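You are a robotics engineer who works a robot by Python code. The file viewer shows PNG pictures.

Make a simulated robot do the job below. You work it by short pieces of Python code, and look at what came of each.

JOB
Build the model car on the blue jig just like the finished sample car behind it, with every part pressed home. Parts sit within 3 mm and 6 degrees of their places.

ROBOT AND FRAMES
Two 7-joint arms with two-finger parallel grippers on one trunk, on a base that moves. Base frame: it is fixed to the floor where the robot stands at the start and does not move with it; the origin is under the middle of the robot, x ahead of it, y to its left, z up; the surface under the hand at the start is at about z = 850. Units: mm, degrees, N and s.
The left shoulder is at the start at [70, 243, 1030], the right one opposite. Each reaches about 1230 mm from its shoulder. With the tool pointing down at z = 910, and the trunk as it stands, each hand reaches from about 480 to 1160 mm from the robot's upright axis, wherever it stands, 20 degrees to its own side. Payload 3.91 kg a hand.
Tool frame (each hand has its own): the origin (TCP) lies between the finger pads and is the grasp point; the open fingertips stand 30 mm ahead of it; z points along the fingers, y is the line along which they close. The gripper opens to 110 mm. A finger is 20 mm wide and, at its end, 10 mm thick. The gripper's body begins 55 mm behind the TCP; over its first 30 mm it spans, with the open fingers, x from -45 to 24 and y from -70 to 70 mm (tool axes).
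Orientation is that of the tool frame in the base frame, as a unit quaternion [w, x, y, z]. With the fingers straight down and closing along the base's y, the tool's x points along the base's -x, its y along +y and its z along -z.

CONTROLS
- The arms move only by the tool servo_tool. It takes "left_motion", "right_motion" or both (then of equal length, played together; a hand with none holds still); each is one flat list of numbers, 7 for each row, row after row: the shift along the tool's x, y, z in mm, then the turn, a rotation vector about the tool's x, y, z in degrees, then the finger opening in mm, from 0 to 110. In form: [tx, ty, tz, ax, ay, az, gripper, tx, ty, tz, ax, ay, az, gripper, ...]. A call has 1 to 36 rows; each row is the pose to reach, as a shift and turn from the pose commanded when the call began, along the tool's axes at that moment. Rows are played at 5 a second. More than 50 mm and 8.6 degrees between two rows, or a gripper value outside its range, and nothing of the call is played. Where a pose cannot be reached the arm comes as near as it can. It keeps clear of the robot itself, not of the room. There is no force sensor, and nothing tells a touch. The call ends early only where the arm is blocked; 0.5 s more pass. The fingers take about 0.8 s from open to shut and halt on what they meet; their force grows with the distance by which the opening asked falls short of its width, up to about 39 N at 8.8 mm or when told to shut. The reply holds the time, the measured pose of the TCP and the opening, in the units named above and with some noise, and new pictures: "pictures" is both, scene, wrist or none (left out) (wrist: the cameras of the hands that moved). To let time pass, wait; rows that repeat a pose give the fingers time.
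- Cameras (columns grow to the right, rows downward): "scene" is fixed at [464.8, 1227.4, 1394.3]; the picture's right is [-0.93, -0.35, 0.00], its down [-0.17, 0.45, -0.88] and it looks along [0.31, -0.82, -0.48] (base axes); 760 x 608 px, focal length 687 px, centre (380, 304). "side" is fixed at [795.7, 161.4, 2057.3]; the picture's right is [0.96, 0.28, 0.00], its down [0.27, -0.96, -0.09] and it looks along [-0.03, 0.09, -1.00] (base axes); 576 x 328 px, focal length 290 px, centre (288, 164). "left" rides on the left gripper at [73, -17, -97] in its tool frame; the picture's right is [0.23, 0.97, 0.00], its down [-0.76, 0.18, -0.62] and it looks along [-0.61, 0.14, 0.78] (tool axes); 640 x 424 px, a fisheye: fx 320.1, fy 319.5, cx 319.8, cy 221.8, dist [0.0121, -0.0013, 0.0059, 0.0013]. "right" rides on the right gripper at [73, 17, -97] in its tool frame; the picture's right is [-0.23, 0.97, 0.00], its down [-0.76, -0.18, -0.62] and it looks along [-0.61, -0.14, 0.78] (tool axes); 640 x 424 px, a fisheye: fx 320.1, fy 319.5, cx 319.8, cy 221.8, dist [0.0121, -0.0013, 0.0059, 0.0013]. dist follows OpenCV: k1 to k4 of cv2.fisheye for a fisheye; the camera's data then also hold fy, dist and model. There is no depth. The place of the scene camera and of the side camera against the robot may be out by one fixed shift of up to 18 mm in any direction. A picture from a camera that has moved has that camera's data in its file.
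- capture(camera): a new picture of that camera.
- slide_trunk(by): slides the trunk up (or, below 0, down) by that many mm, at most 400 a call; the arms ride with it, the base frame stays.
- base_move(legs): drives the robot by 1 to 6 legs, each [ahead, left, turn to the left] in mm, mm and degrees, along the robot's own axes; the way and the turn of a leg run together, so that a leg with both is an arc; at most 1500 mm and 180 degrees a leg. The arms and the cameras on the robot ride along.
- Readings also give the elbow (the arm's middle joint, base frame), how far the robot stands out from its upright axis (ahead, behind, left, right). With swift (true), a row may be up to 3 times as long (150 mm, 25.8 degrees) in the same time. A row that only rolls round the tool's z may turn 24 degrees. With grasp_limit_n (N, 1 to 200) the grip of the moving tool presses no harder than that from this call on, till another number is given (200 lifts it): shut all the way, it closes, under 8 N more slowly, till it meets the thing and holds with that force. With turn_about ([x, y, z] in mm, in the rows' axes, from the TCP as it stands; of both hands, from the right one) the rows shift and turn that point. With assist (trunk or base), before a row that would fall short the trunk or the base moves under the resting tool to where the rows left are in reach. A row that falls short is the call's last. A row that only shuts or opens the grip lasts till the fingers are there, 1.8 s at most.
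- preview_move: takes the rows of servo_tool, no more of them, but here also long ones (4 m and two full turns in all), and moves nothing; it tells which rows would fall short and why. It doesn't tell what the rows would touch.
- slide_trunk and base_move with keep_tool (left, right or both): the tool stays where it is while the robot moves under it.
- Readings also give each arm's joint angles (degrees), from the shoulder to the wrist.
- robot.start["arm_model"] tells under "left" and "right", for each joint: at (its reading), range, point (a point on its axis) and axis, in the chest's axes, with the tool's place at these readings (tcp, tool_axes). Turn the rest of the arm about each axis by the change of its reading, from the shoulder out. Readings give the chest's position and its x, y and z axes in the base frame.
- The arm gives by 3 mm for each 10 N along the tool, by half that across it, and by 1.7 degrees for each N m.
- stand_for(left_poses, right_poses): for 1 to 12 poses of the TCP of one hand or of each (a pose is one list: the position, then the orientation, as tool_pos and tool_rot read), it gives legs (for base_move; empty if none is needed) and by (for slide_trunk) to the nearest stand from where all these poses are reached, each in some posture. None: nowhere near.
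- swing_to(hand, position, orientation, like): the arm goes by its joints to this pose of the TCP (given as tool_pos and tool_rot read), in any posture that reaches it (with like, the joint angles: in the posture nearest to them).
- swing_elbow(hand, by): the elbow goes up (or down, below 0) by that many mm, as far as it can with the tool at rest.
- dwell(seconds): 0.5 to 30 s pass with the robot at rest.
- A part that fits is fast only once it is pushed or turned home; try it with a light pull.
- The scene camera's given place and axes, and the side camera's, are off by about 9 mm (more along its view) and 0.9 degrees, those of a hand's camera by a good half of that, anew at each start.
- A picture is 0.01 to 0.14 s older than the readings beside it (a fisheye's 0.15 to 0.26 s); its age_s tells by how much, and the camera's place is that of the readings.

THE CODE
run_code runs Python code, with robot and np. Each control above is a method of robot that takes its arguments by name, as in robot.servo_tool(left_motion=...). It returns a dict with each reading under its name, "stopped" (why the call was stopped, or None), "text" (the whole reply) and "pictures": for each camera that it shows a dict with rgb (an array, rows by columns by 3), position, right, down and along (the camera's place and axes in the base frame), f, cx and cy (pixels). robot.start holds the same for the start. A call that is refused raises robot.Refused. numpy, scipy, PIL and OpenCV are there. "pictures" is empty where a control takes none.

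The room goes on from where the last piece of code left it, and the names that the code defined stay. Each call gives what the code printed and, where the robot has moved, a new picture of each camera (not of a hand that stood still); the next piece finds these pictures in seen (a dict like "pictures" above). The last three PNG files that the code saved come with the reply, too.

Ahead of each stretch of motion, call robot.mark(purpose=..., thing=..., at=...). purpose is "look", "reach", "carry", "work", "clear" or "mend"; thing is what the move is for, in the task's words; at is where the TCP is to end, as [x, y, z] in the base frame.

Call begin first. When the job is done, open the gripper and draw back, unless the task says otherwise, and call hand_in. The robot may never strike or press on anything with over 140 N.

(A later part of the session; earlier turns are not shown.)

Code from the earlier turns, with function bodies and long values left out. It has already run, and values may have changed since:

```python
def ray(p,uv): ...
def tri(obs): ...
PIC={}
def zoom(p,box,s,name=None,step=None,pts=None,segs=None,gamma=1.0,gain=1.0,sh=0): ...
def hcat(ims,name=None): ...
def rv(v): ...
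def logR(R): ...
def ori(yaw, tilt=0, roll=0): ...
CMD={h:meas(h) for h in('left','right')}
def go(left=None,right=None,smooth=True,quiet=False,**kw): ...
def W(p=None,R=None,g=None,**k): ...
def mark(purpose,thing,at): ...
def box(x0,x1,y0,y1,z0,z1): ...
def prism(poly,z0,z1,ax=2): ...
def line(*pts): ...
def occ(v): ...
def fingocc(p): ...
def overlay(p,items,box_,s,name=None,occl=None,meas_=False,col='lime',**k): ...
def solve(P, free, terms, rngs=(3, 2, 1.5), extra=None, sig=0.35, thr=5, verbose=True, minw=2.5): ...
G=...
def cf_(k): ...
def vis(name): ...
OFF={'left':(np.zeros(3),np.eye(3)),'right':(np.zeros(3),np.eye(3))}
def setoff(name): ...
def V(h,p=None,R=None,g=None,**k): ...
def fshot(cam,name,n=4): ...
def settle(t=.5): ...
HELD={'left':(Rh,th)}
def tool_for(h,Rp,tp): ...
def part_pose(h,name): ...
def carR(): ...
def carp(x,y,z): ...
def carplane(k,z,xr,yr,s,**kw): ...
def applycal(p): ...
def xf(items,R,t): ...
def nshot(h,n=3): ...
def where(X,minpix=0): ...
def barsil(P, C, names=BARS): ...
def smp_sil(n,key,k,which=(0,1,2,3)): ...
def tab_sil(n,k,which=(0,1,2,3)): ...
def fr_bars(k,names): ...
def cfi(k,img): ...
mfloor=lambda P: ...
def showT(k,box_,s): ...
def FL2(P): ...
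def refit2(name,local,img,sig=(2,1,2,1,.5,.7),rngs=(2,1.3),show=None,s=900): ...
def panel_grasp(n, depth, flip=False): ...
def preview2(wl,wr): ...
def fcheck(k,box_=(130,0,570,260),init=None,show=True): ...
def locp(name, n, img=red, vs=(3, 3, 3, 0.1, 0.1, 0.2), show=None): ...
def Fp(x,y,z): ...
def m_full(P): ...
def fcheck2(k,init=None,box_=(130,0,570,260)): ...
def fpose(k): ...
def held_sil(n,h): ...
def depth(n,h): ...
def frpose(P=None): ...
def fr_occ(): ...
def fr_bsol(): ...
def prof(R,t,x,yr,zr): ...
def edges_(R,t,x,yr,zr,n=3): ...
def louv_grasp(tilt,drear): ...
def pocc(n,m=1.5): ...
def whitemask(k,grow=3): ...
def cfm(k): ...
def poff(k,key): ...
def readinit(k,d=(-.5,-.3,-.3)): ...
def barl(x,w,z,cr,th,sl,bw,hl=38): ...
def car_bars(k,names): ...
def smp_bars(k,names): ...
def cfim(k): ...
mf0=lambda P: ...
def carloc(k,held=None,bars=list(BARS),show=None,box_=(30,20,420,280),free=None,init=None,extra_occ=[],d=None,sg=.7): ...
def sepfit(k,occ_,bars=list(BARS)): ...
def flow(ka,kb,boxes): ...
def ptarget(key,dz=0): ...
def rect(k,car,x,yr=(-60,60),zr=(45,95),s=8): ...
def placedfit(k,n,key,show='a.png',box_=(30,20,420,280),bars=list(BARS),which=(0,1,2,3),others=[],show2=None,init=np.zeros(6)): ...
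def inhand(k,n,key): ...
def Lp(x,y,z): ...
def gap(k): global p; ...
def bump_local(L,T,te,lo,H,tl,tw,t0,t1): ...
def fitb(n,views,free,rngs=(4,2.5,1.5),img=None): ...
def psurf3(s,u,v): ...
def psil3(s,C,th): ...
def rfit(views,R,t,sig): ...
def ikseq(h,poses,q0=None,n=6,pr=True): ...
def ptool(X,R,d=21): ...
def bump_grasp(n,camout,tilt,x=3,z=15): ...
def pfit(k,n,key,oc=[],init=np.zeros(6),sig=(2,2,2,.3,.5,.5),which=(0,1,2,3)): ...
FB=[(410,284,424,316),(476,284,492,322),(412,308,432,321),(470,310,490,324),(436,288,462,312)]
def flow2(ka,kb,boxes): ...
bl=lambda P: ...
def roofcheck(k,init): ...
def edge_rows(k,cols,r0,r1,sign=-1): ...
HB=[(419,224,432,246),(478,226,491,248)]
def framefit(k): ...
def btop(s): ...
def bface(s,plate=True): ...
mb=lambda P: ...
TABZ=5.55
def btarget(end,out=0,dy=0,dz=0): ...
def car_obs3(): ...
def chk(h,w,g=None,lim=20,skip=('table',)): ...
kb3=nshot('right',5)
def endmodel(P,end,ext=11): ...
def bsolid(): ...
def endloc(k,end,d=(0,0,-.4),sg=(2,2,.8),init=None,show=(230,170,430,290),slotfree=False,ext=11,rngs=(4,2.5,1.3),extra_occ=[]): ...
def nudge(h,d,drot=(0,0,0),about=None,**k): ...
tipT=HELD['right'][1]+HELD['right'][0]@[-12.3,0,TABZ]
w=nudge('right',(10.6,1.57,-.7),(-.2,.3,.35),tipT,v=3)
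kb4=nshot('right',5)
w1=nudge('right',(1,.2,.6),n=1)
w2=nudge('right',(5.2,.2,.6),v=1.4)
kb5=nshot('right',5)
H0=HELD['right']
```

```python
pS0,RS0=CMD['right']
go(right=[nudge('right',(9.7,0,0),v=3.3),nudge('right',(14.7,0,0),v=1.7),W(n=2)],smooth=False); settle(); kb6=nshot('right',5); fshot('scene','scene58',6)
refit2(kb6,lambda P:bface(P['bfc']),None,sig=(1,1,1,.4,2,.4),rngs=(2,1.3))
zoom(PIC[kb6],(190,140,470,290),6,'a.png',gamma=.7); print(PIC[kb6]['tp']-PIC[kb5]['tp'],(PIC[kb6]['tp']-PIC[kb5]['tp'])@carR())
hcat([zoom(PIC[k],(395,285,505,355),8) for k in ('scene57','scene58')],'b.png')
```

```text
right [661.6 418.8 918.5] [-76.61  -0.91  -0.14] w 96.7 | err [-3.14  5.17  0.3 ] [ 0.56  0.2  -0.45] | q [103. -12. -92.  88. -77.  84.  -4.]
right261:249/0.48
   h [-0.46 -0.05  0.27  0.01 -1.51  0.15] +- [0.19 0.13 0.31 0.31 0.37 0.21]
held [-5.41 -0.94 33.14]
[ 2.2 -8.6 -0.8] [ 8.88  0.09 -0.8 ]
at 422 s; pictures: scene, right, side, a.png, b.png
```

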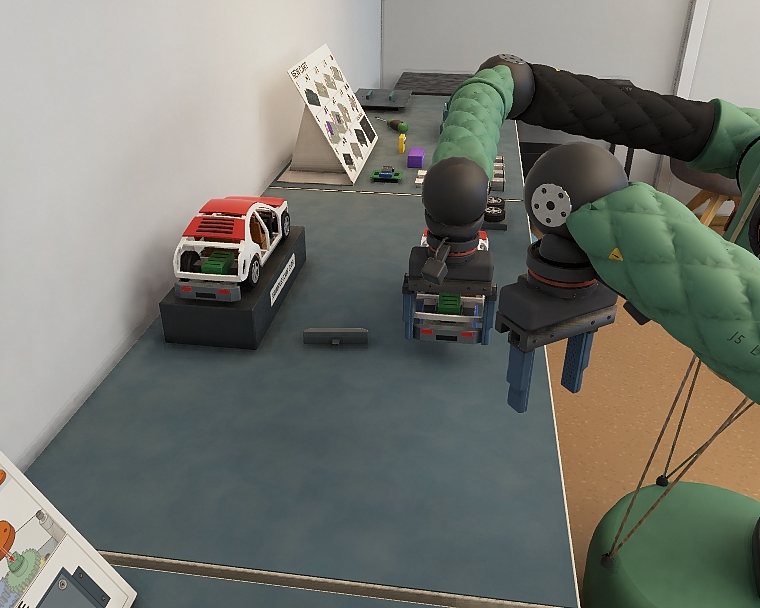

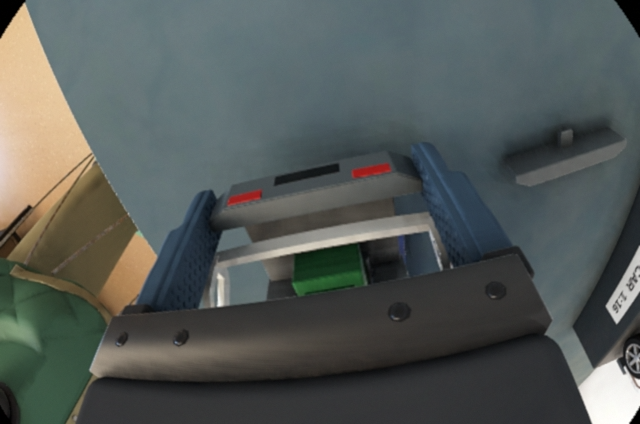

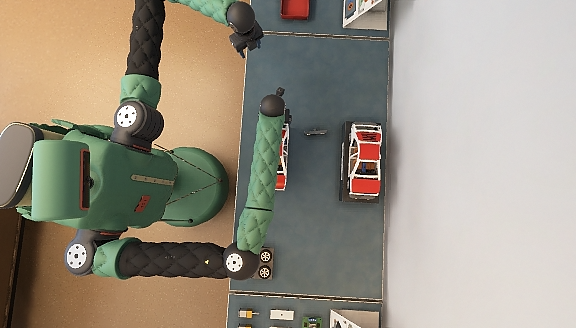

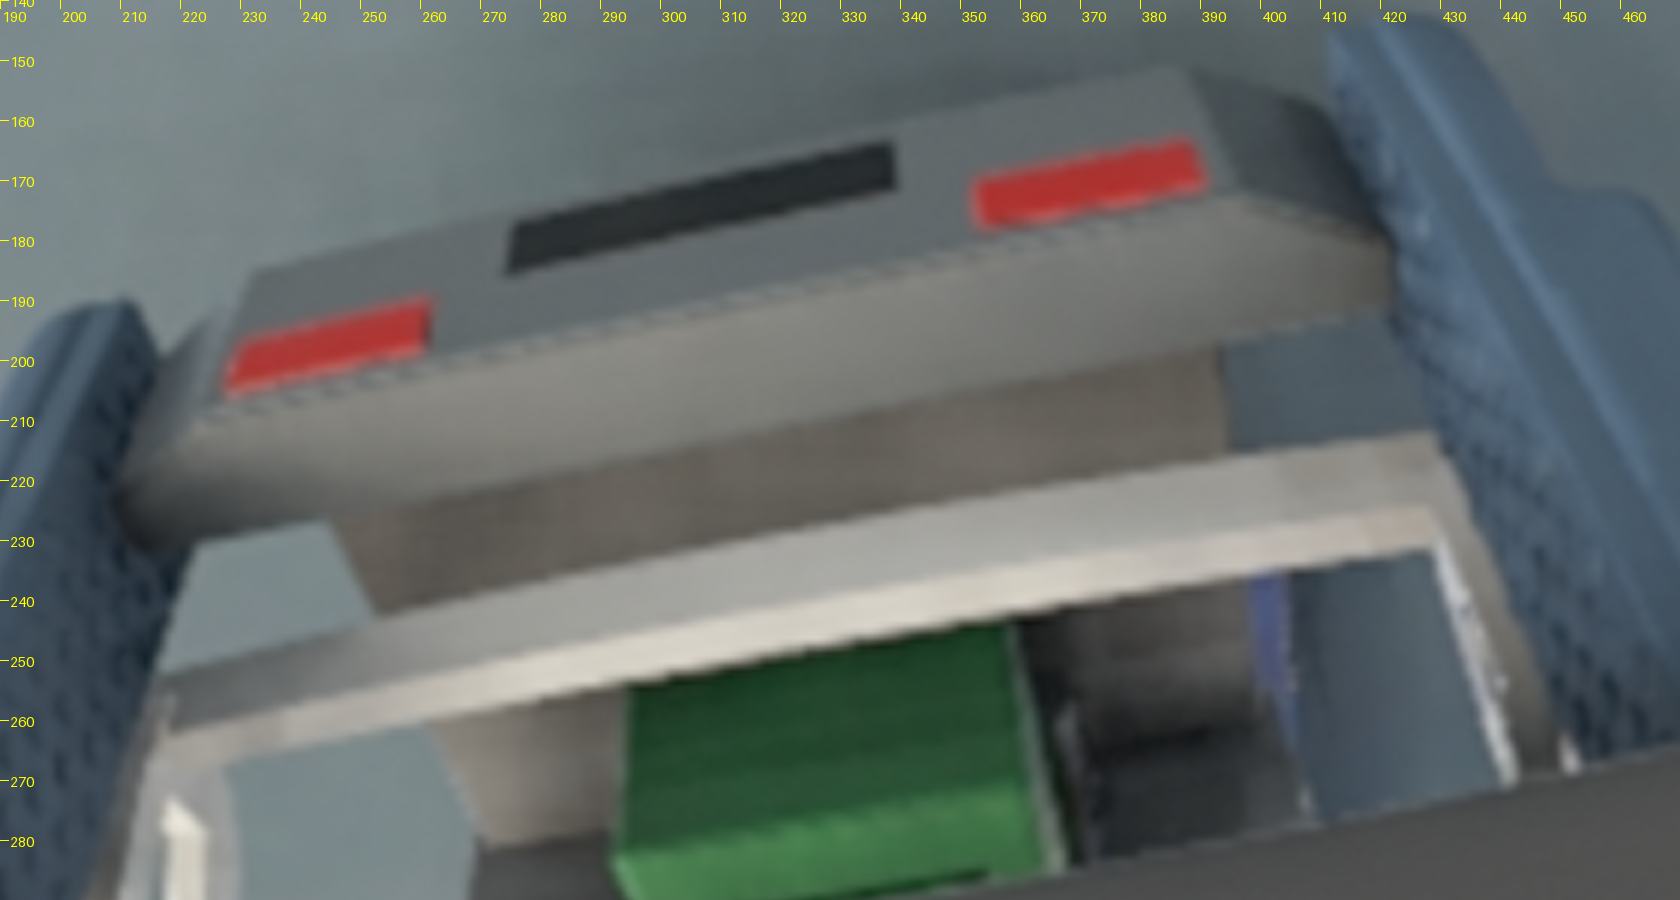

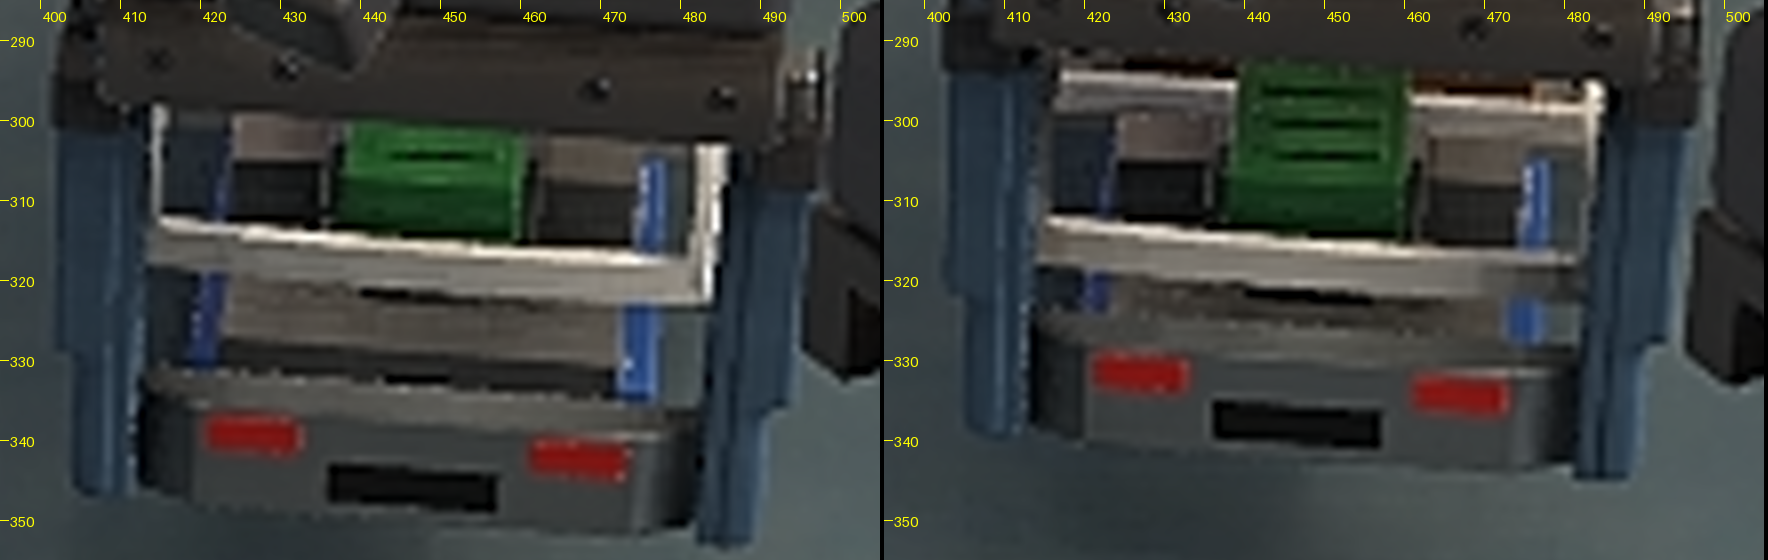

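```python
def rearrefs(P):
    a=P['rr']; o=[line((a[0],-42,a[1]),(a[0],42,a[1])),line((a[2],-42,a[3]),(a[2],42,a[3])),line((a[4],-42,a[5]),(a[4],42,a[5]))]
    o+=[line((-144,s*35.88,0),(-134,s*35.88,0)) for s in(-1,1)]
    return xf(o,carR(),G['car'][:3])
# initial values by back-projection
def bp(k,uv,x=None,z=None):
    p=PIC[k]; d=ray(p,np.array([uv],float))[0]@carR(); c=(p['position']-G['car'][:3])@carR(); s=(x-c[0])/d[0] if x is not None else (z-c[2])/d[2]; return c+s*d
for uv3,uv5 in (((330,261),(328,238.3)),((332,271),(330,249)),((333,277),(331,255))): 
    X,r=tri([(PIC[kb3],np.array(uv3,float)),(PIC[kb5],np.array(uv5,float))]); print(bp(kb3,uv3,x=-132),bp(kb5,uv5,x=-132))
a=[bp(kb5,(328,238.3),x=-132.3),bp(kb5,(330,249),x=-132.3)]; b=bp(kb5,(331,255),z=a[1][2])
G['rr']=np.array([a[0][0],a[0][2],a[1][0],a[1][2],b[0],b[2]]); print(G['rr'])
ocb=lambda k:fingocc(PIC[k])+xf(bsolid(),*part_pose('right',k))
solve(G,{'rr':2},[(k,cf_(k),rearrefs,ocb(k)) for k in (kb3,kb4,kb5)],(3,2,1.3))
def rearloc(k,init_d=(1.8,-.3,-.5),show='a.png'):
    p=PIC[k]; v0=readinit(k,init_d); G['v_'+k]=v0.copy(); applycal(p); G['v_'+k][3:]=0
    t,R=vis(k); 
    solve(G,{'v_'+k:((2,2,.5,.08,.08,.15),v0)},[(k,cf_(k),rearrefs,ocb(k))],(3,2,1.3)); applycal(p); t,R=vis(k); print('cmd-vis (car)',(p['cmd'][0]-t)@carR(),'read-vis',p['tp']-t)
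    Rp,tp=part_pose('right',k); c=(tp+Rp@[0,0,TABZ]-G['car'][:3])@carR(); print('gap %.2f y %.2f dz %.2f'%(-144.95-c[0],c[1],c[2]+7.85))
    if show: overlay(p,rearrefs(G)+xf(bface(G['bfc']),Rp,tp),(190,140,470,290),1600,show,gamma=.7)
HELD['right']=H0; rearloc(kb6)
```

```text
[-132.     -1.91    0.42] [-132.      2.24   -1.18]
[-132.     -1.14    7.82] [-132.      3.01    6.85]
[-132.     -0.8    12.03] [-132.      3.35   11.08]
[-132.3    -0.84 -132.3     7.17 -128.26    7.17]
right258:120/0.79 right259:187/0.68 right260:201/1.01
   rr [-137.58    5.88 -137.49   14.22 -129.48   10.28] +- [0.85 0.91 0.81 0.81 1.2  1.19]
right261:199/0.53
   v_right261 [-0.56  1.37  0.75 -0.    0.01  0.19] +- [0.2  0.34 0.37 0.08 0.08 0.11]
cmd-vis (car) [ 7.94  3.84 -1.07] read-vis [ 2.48 -1.63 -0.77]
gap 2.64 y -0.53 dz -0.40
at 422 s; pictures: a.png
```

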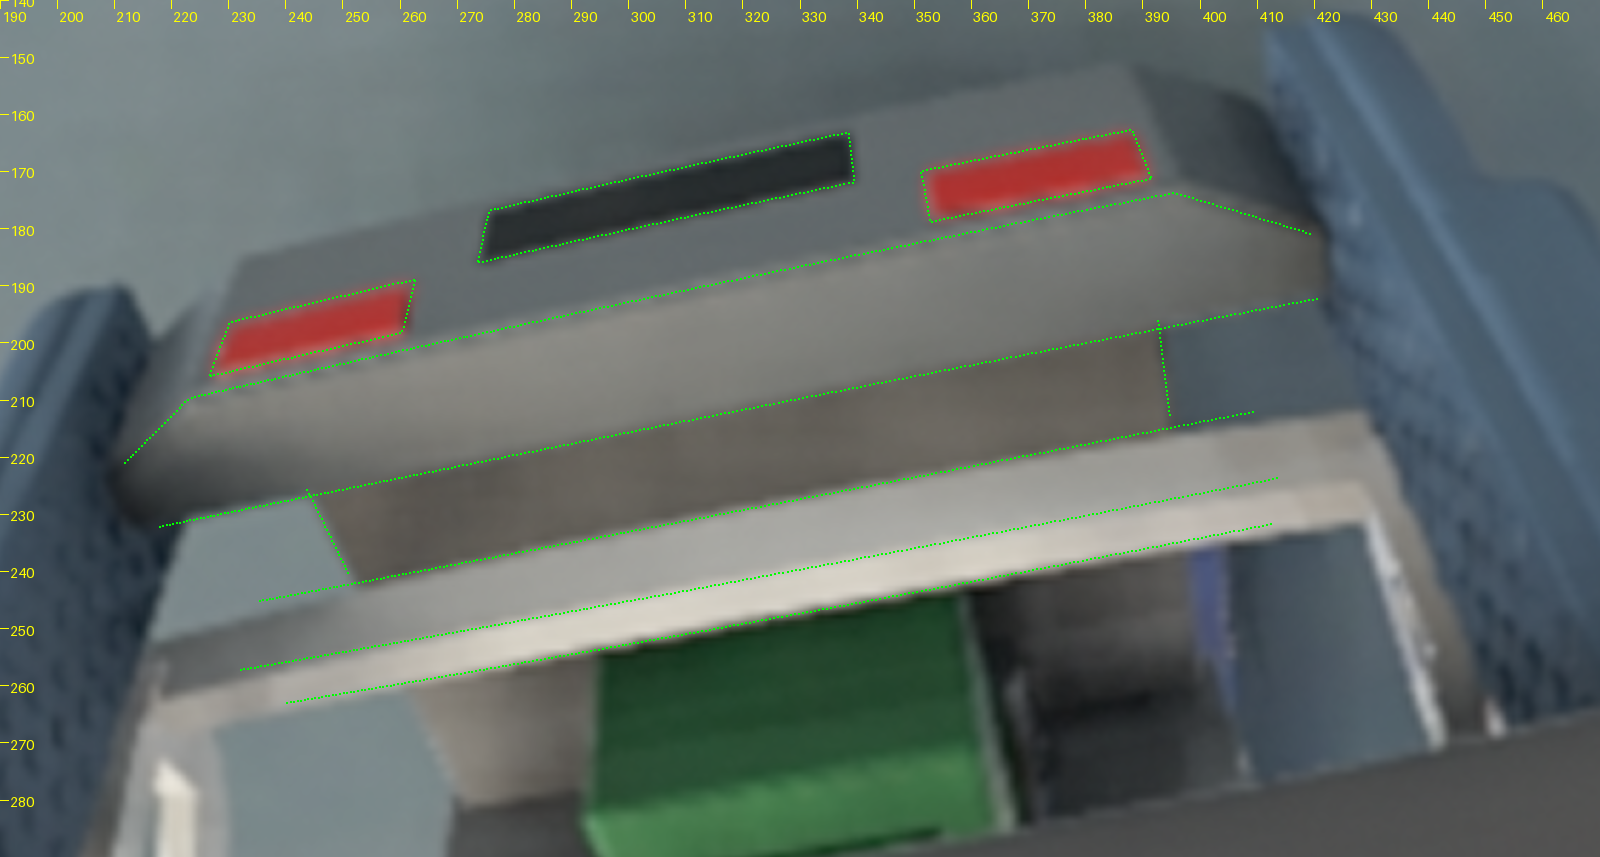

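```python
for k in ('right234','right254','left222','left219'):
    print(k,((PIC[k]['position']-G['car'][:3])@carR()).round())
w=where(carp(-135,0,10)); print([(b,tuple(((d-G['car'][:3])@carR()).round())) for a,b,c,d in w if int(''.join(x for x in b if x.isdigit()) or 0)>=179][:40])
ims=[carplane(k,10,(-165,-105),(-65,65),7,step=5,gamma=.9) for k in ('left211','left219','left222','left205')]
hcat(ims,'a.png')
zoom(PIC[kb6],(400,170,480,290),9,'b.png',gamma=.7)
hcat([zoom(PIC[k],(180,225,260,310),9,gamma=.7) for k in (kb5,kb6)],'c.png')
```

```text
right234 [-53. -76. 224.]
right254 [-13. -77. 231.]
left222 [-156.   73.  183.]
left219 [-158.   73.  181.]
[('right261', (np.float64(-228.0), np.float64(22.0), np.float64(119.0))), ('right260', (np.float64(-235.0), np.float64(22.0), np.float64(119.0))), ('right259', (np.float64(-241.0), np.float64(21.0), np.float64(118.0))), ('right258', (np.float64(-252.0), np.float64(21.0), np.float64(119.0))), ('left207', (np.float64(-156.0), np.float64(72.0), np.float64(180.0))), ('left209', (np.float64(-156.0), np.float64(72.0), np.float64(180.0))), ('left211', (np.float64(-156.0), np.float64(72.0), np.float64(180.0))), ('left217', (np.float64(-162.0), np.float64(72.0), np.float64(178.0))), ('left218', (np.float64(-161.0), np.float64(73.0), np.float64(179.0))), ('left219', (np.float64(-159.0), np.float64(73.0), np.float64(181.0))), ('left220', (np.float64(-160.0), np.float64(72.0), np.float64(179.0))), ('left221', (np.float64(-158.0), np.float64(73.0), np.float64(180.0))), ('left212', (np.float64(-158.0), np.float64(73.0), np.float64(184.0))), ('left214', (np.float64(-158.0), np.float64(73.0), np.float64(185.0))), ('left215', (np.float64(-157.0), np.float64(73.0), np.float64(184.0))), ('left222', (np.float64(-156.0), np.float64(74.0), np.float64(183.0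))), ('left216', (np.float64(-161.0), np.float64(73.0), np.float64(189.0))), ('left205', (np.float64(-152.0), np.float64(73.0), np.float64(201.0))), ('left181', (np.float64(-45.0), np.float64(75.0), np.float64(198.0))), ('left182', (np.float64(-44.0), np.float64(75.0), np.float64(198.0))), ('left180', (np.float64(-45.0), np.float64(76.0), np.float64(199.0))), ('right244', (np.float64(-57.0), np.float64(-75.0), np.float64(211.0))), ('right250', (np.float64(-56.0), np.float64(-77.0), np.float64(211.0))), ('left179', (np.float64(-44.0), np.float64(77.0), np.float64(207.0))), ('right226', (np.float64(-54.0), np.float64(-74.0), np.float64(213.0))), ('right228', (np.float64(-53.0), np.float64(-76.0), np.float64(211.0))), ('right235', (np.float64(-51.0), np.float64(-78.0), np.float64(211.0))), ('right238', (np.float64(-55.0), np.float64(-77.0), np.float64(213.0))), ('right239', (np.float64(-55.0), np.float64(-78.0), np.float64(211.0))), ('right241', (np.float64(-54.0), np.float64(-77.0), np.float64(211.0))), ('right242', (np.float64(-54.0), np.float64(-77.0), np.float64(211.0))), ('right245', (np.float64(-55.0), np.float64(-77.0), np.float64(212.0))), ('right246', (np.float64(-56.0), np.float64(-78.0), np.float64(211.0))), ('right247', (np.float64(-56.0), np.float64(-78.0), np.float64(211.0))), ('right248', (np.float64(-54.0), np.float64(-77.0), np.float64(212.0))), ('right249', (np.float64(-56.0), np.float64(-77.0), np.float64(211.0))), ('right251', (np.float64(-56.0), np.float64(-77.0), np.float64(211.0))), ('right236', (np.float64(-52.0), np.float64(-76.0), np.float64(213.0))), ('right237', (np.float64(-52.0), np.float64(-77.0), np.float64(216.0))), ('right240', (np.float64(-56.0), np.float64(-78.0), np.float64(214.0)))]
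at 422 s; pictures: a.png, b.png, c.png
```

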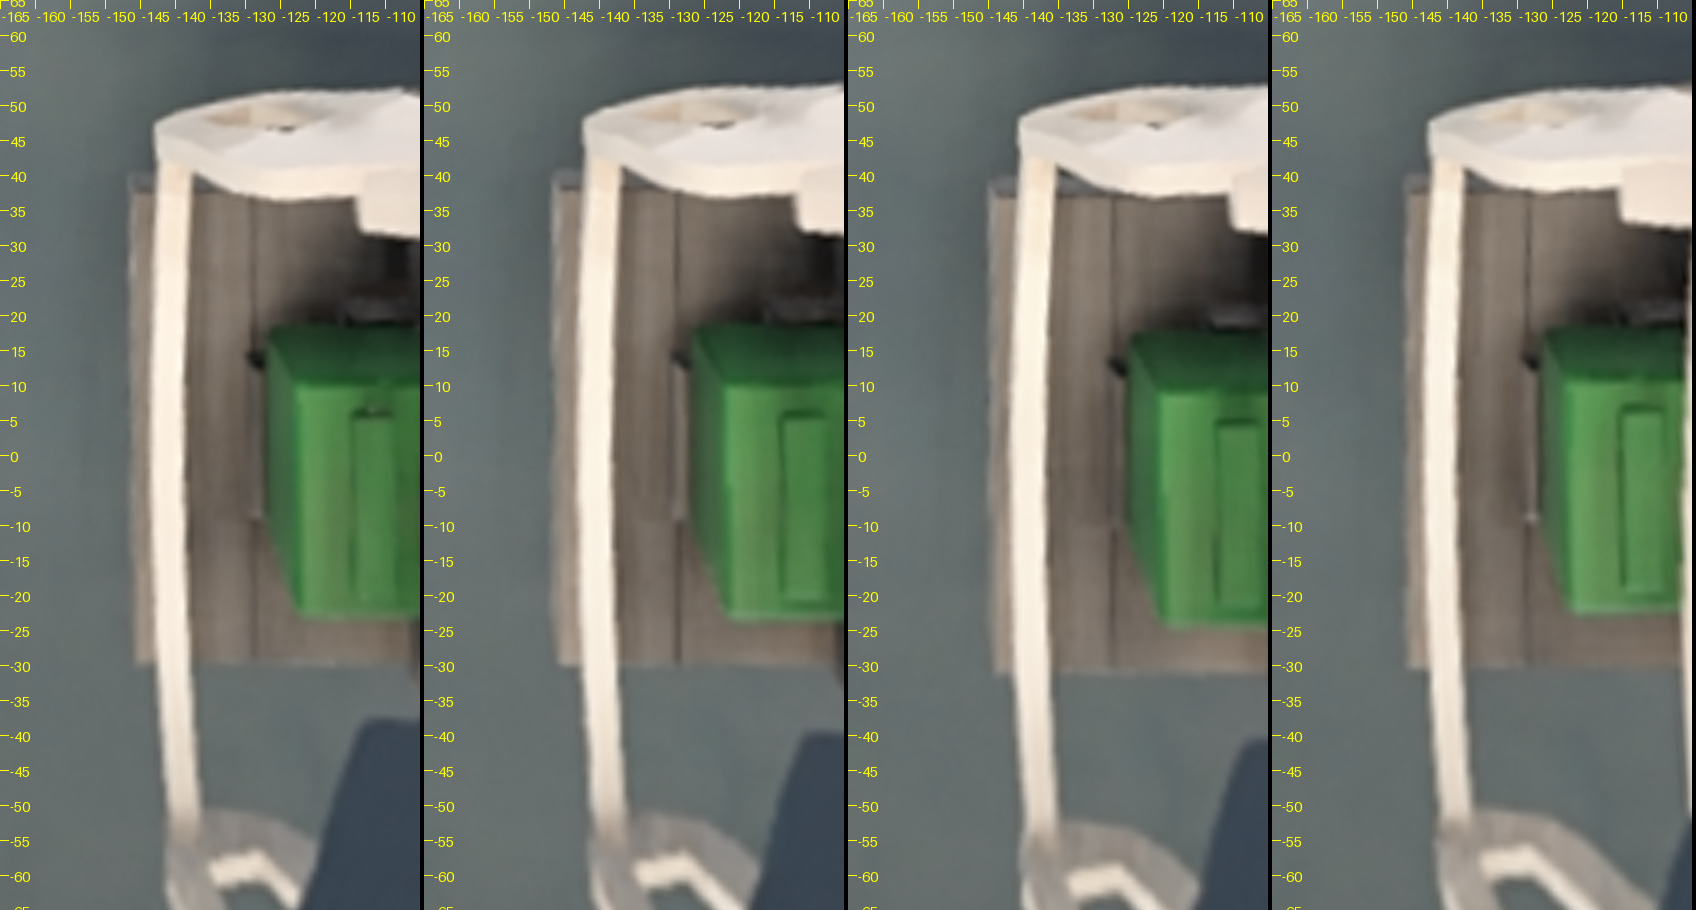

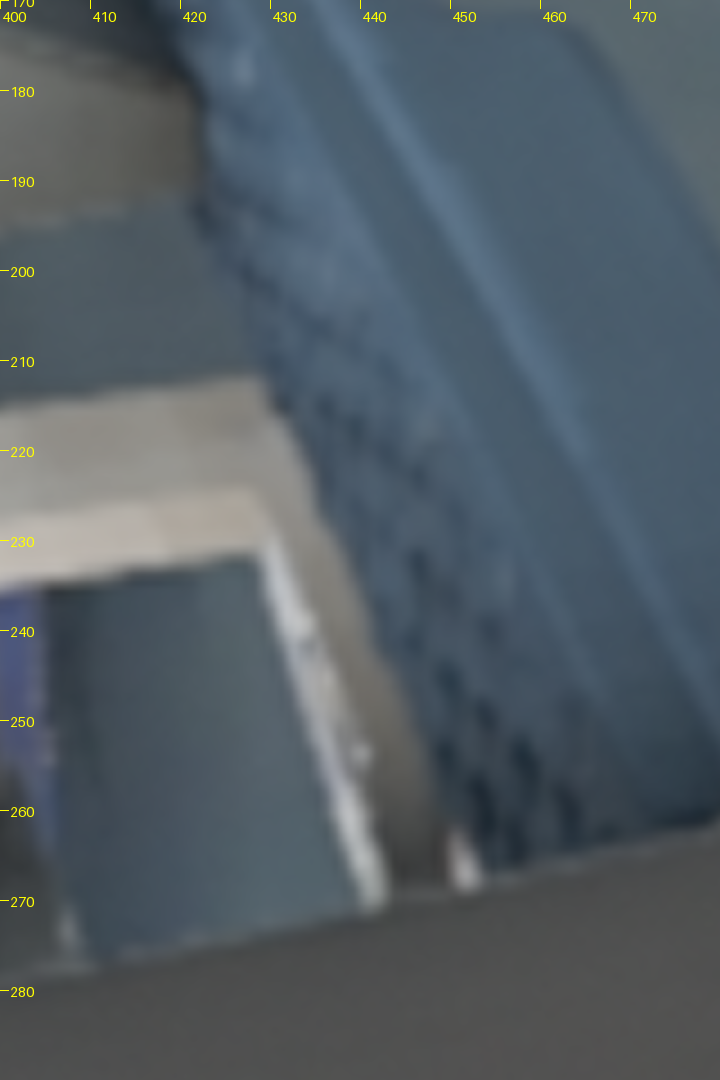

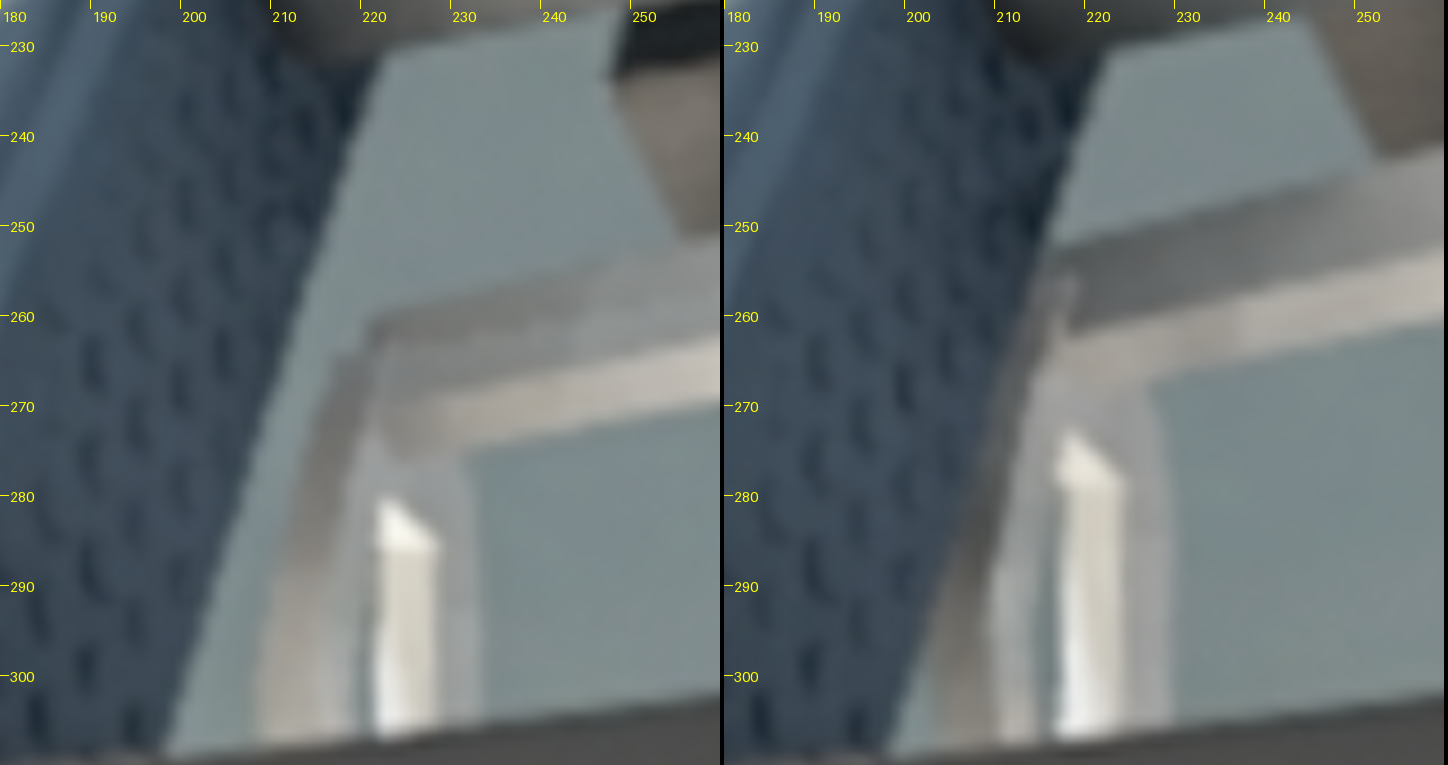

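```python
p,R=CMD['right']; OFF['right']=(np.array([3.35,.45,-1.4]),rv([0,0,-.1]))
def tippose(X,R,pt=(-9.7,0,30.6)): return np.array(X)-R@np.array(pt,float)
RP=ori(-76.2,12); XP=carp(-145-12,0,-7.6); pP=tippose(XP,RP); print(pP)
cx=carR()[:,0]
mark('mend','rear bumper',pP)
go(right=[nudge('right',(-7.6,0,0),v=4),W(g=110,n=1),W(g=110,n=2)],smooth=False)
w=[nudge('right',(-27,0,3),v=14),V('right',pP-cx*12,RP,0,n=5),V('right',pP-cx*8,RP,0,n=2)]
go(right=w,smooth=False); settle(); kb7=nshot('right',5); fshot('scene','scene59',6)
flow2('scene56','scene59',FB[:4]+HB); hcat([zoom(PIC[k],(395,220,505,355),6) for k in ('scene56','scene59')],'b.png'); zoom(PIC[kb7],(190,140,470,300),6,'a.png',gamma=.7)
```

```text
[653.78 440.46 920.46]
right [662.6 421.  918.5] [-76.19  -0.     0.  ] w 110.2 | err [-0.33 -0.01  0.3 ] [-0.29 -0.15 -0.04] | q [103. -13. -92.  87. -77.  85.  -4.]
right [653.7 448.  920. ] [-76.12  12.03   0.09] w 0.0 | err [-1.52 -0.68  0.94] [-0.01 -0.09  0.2 ] | q [106. -20. -95.  79. -75.  94.  -6.]
(410, 284, 424, 316) fail
(476, 284, 492, 322) fail
(412, 308) [1.   0.37] 0.815
(470, 310) [ 1.43 -0.28] 0.731
(419, 224, 432, 246) fail
(478, 226) [-0.15  0.04] 0.43
at 426 s; pictures: scene, right, side, b.png, a.png
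```

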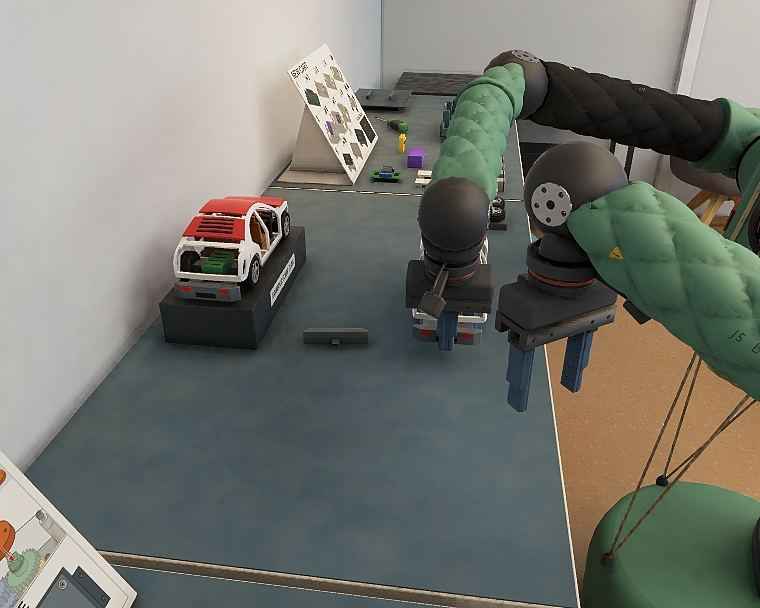

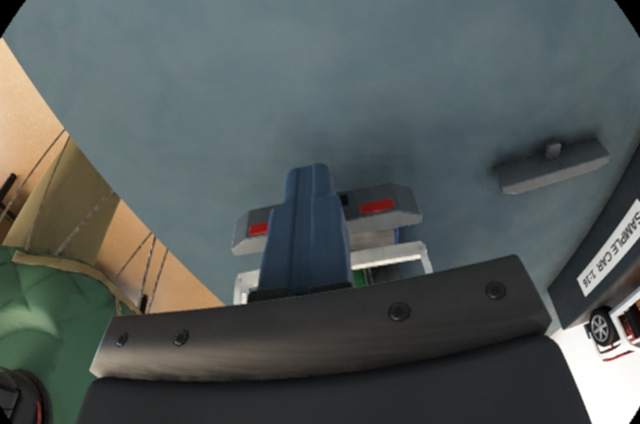

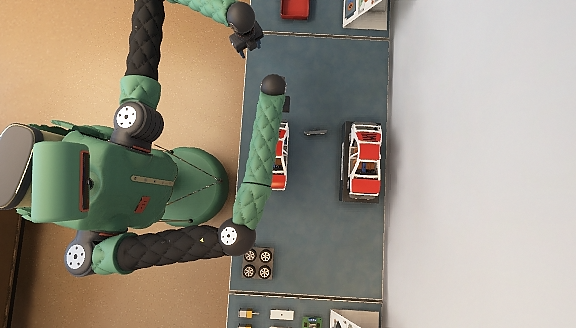

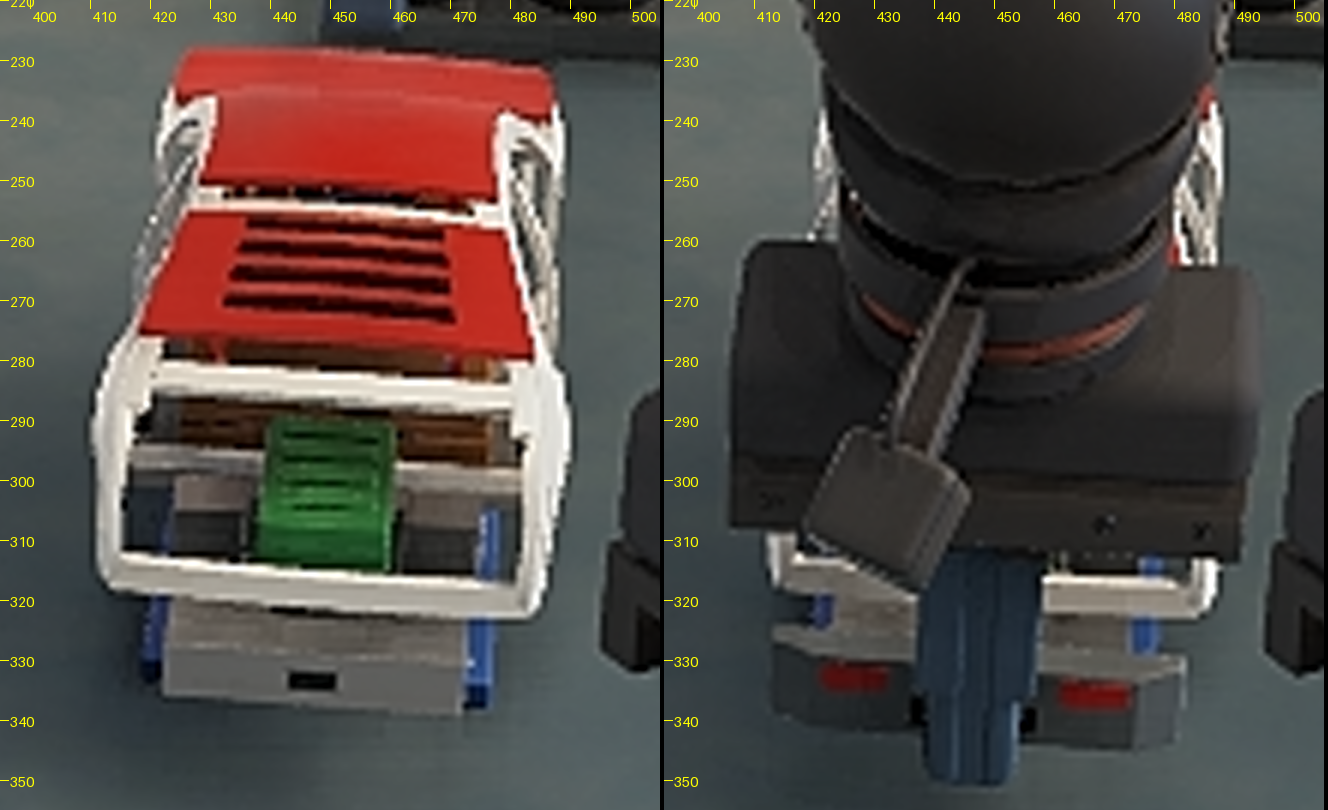

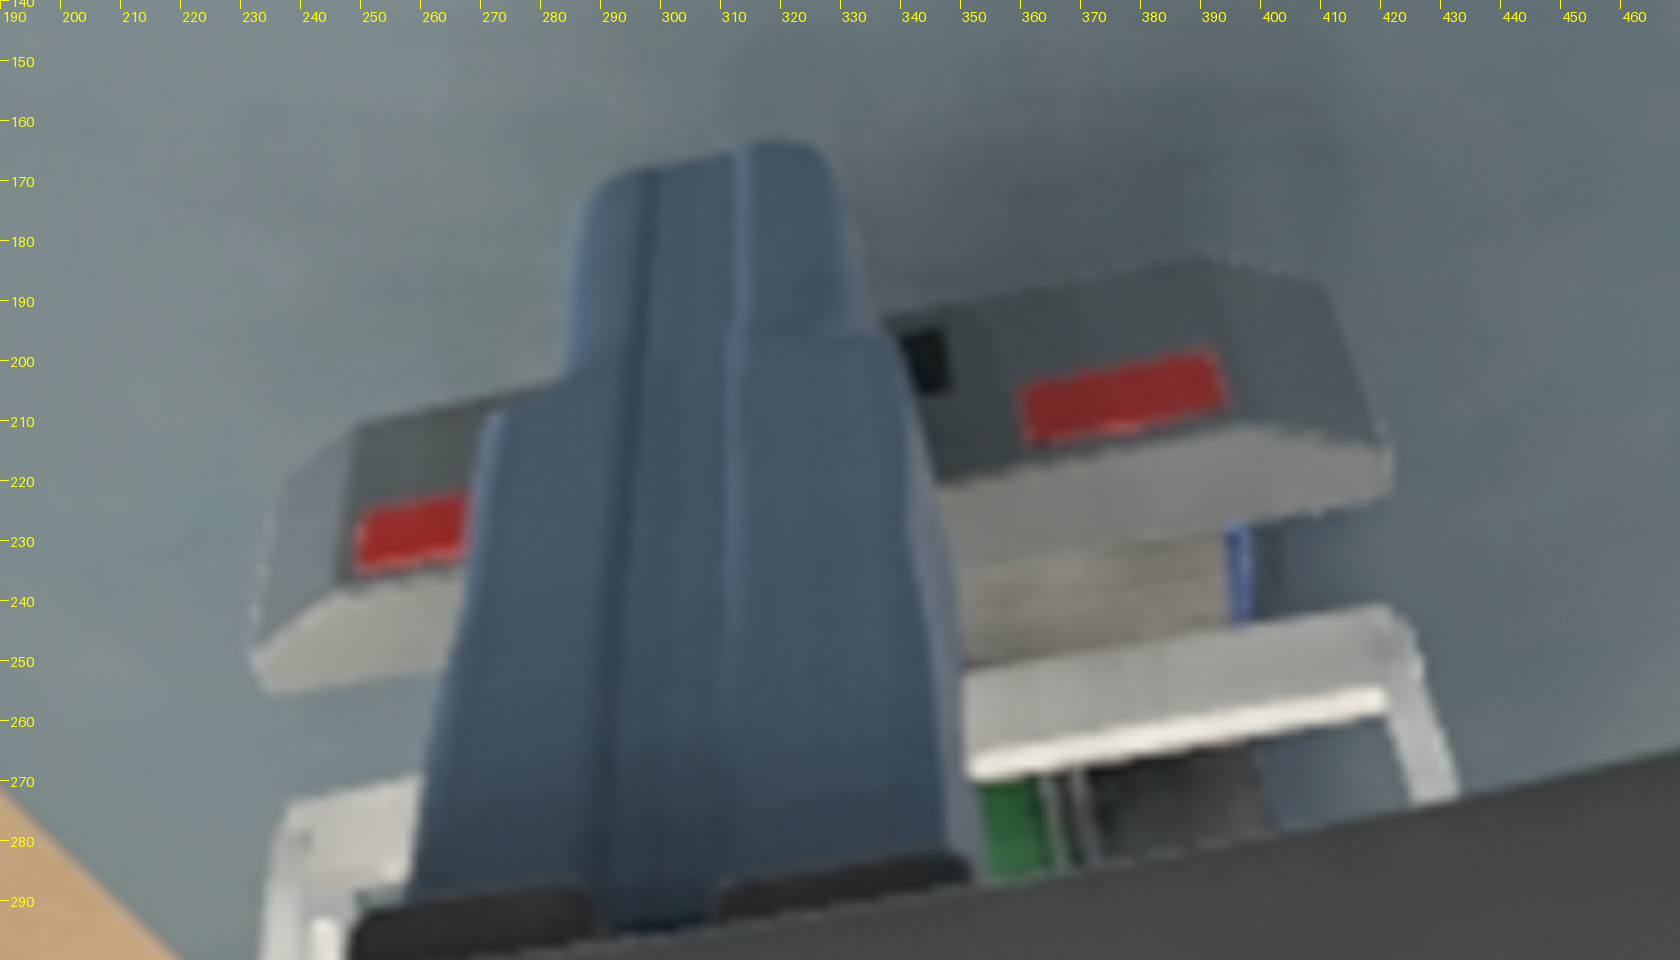

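```python
pB0,RB0=CMD['right']
mark('work','rear bumper',pP)
go(right=[nudge('right',(8,0,0),v=2.7),nudge('right',(13.5,0,0),v=1.8),W(n=2)],smooth=False); settle(); kb8=nshot('right',5); fshot('scene','scene60',6)
BB=[(412,324,437,342),(458,327,484,346)]
flow2('scene59','scene60',BB); flow2('scene58','scene60',[(417,326,436,338),(458,329,477,341)])
print((PIC[kb8]['tp']-PIC[kb7]['tp'])@carR())
hcat([zoom(PIC[k],(400,305,495,355),7) for k in ('scene58','scene59','scene60')],'b.png'); zoom(PIC[kb8],(190,140,470,300),6,'a.png',gamma=.7)
```

```text
right [654.3 440.8 921.5] [-75.89  10.81   0.13] w 0.0 | err [-4.14  5.23  2.44] [1.19 0.16 0.43] | q [106. -19. -94.  81. -75.  93.  -6.]
(412, 324) [ 0.71 -2.14] 0.803
(458, 327) [-0.48 -2.22] 0.93
(417, 326, 436, 338) fail
(458, 329, 477, 341) fail
[ 6.85 -1.47  1.5 ]
at 429 s; pictures: scene, right, side, a.png
```

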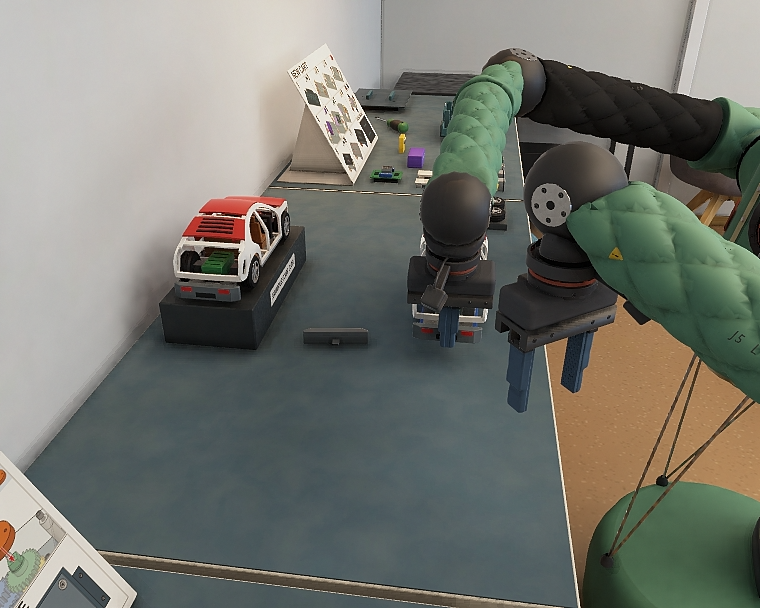

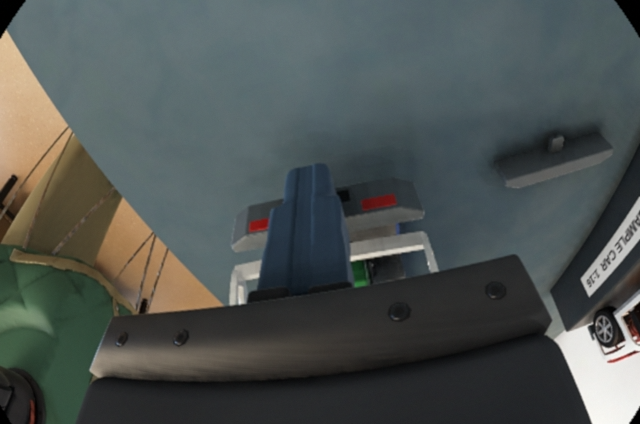

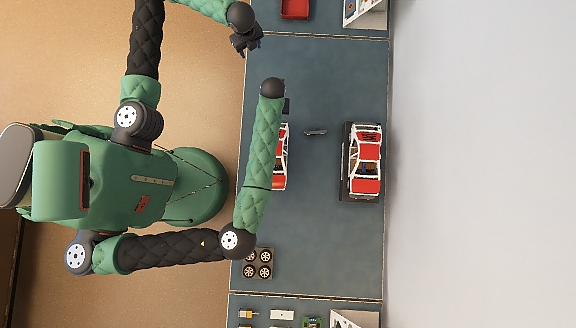

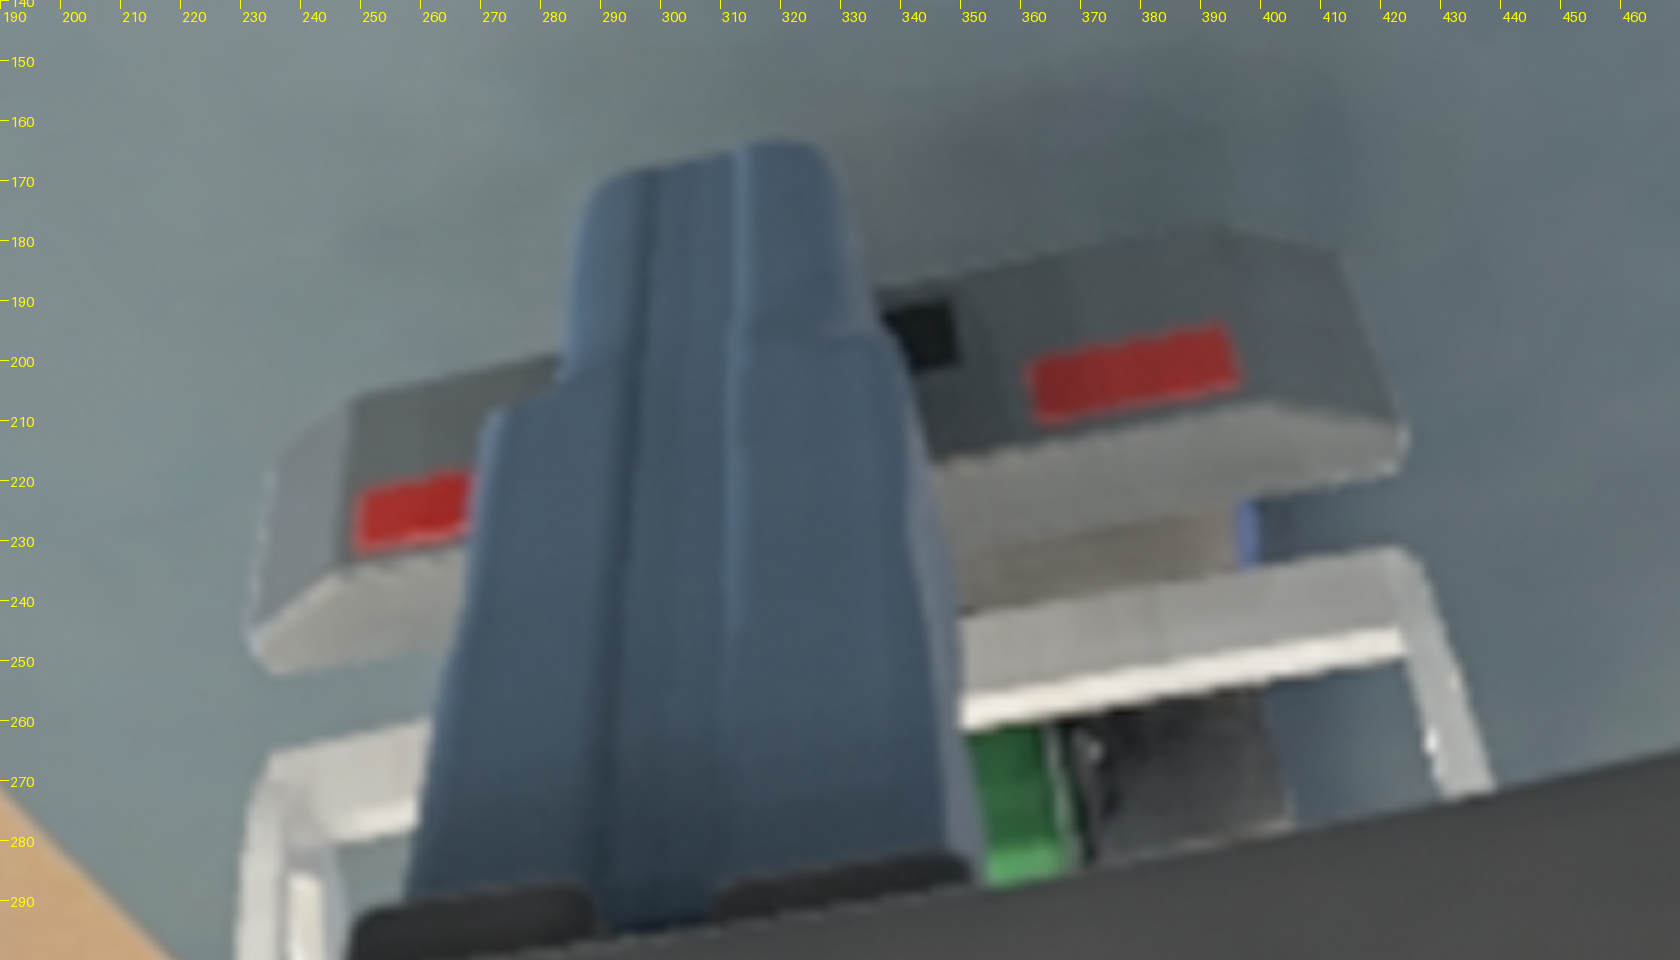

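```python
mark('clear','rear bumper',pP-cx*25+[0,0,35])
go(right=[nudge('right',(-9,0,0),v=4.5),nudge('right',(-28,0,35),v=20,g=90)],smooth=False); settle(); kb9=nshot('right',5); fshot('scene','scene61',6)
flow2('scene60','scene61',[(412,322,436,340),(459,325,484,344)])
hcat([zoom(PIC[k],(400,305,495,355),7) for k in ('scene56','scene60','scene61')],'b.png'); zoom(PIC[kb9],(190,140,470,300),6,'a.png',gamma=.7)
```

```text
right [651.3 462.  955.4] [-76.28  12.11   0.02] w 89.7 | err [-0.44 -0.78  1.35] [-0.1  -0.04  0.03] | q [108. -22. -92.  76. -73.  97.  -7.]
(412, 322) [0.26 0.21] 0.856
(459, 325) [-3.17 -0.24] 0.849
at 430 s; pictures: scene, right, side, a.png
```

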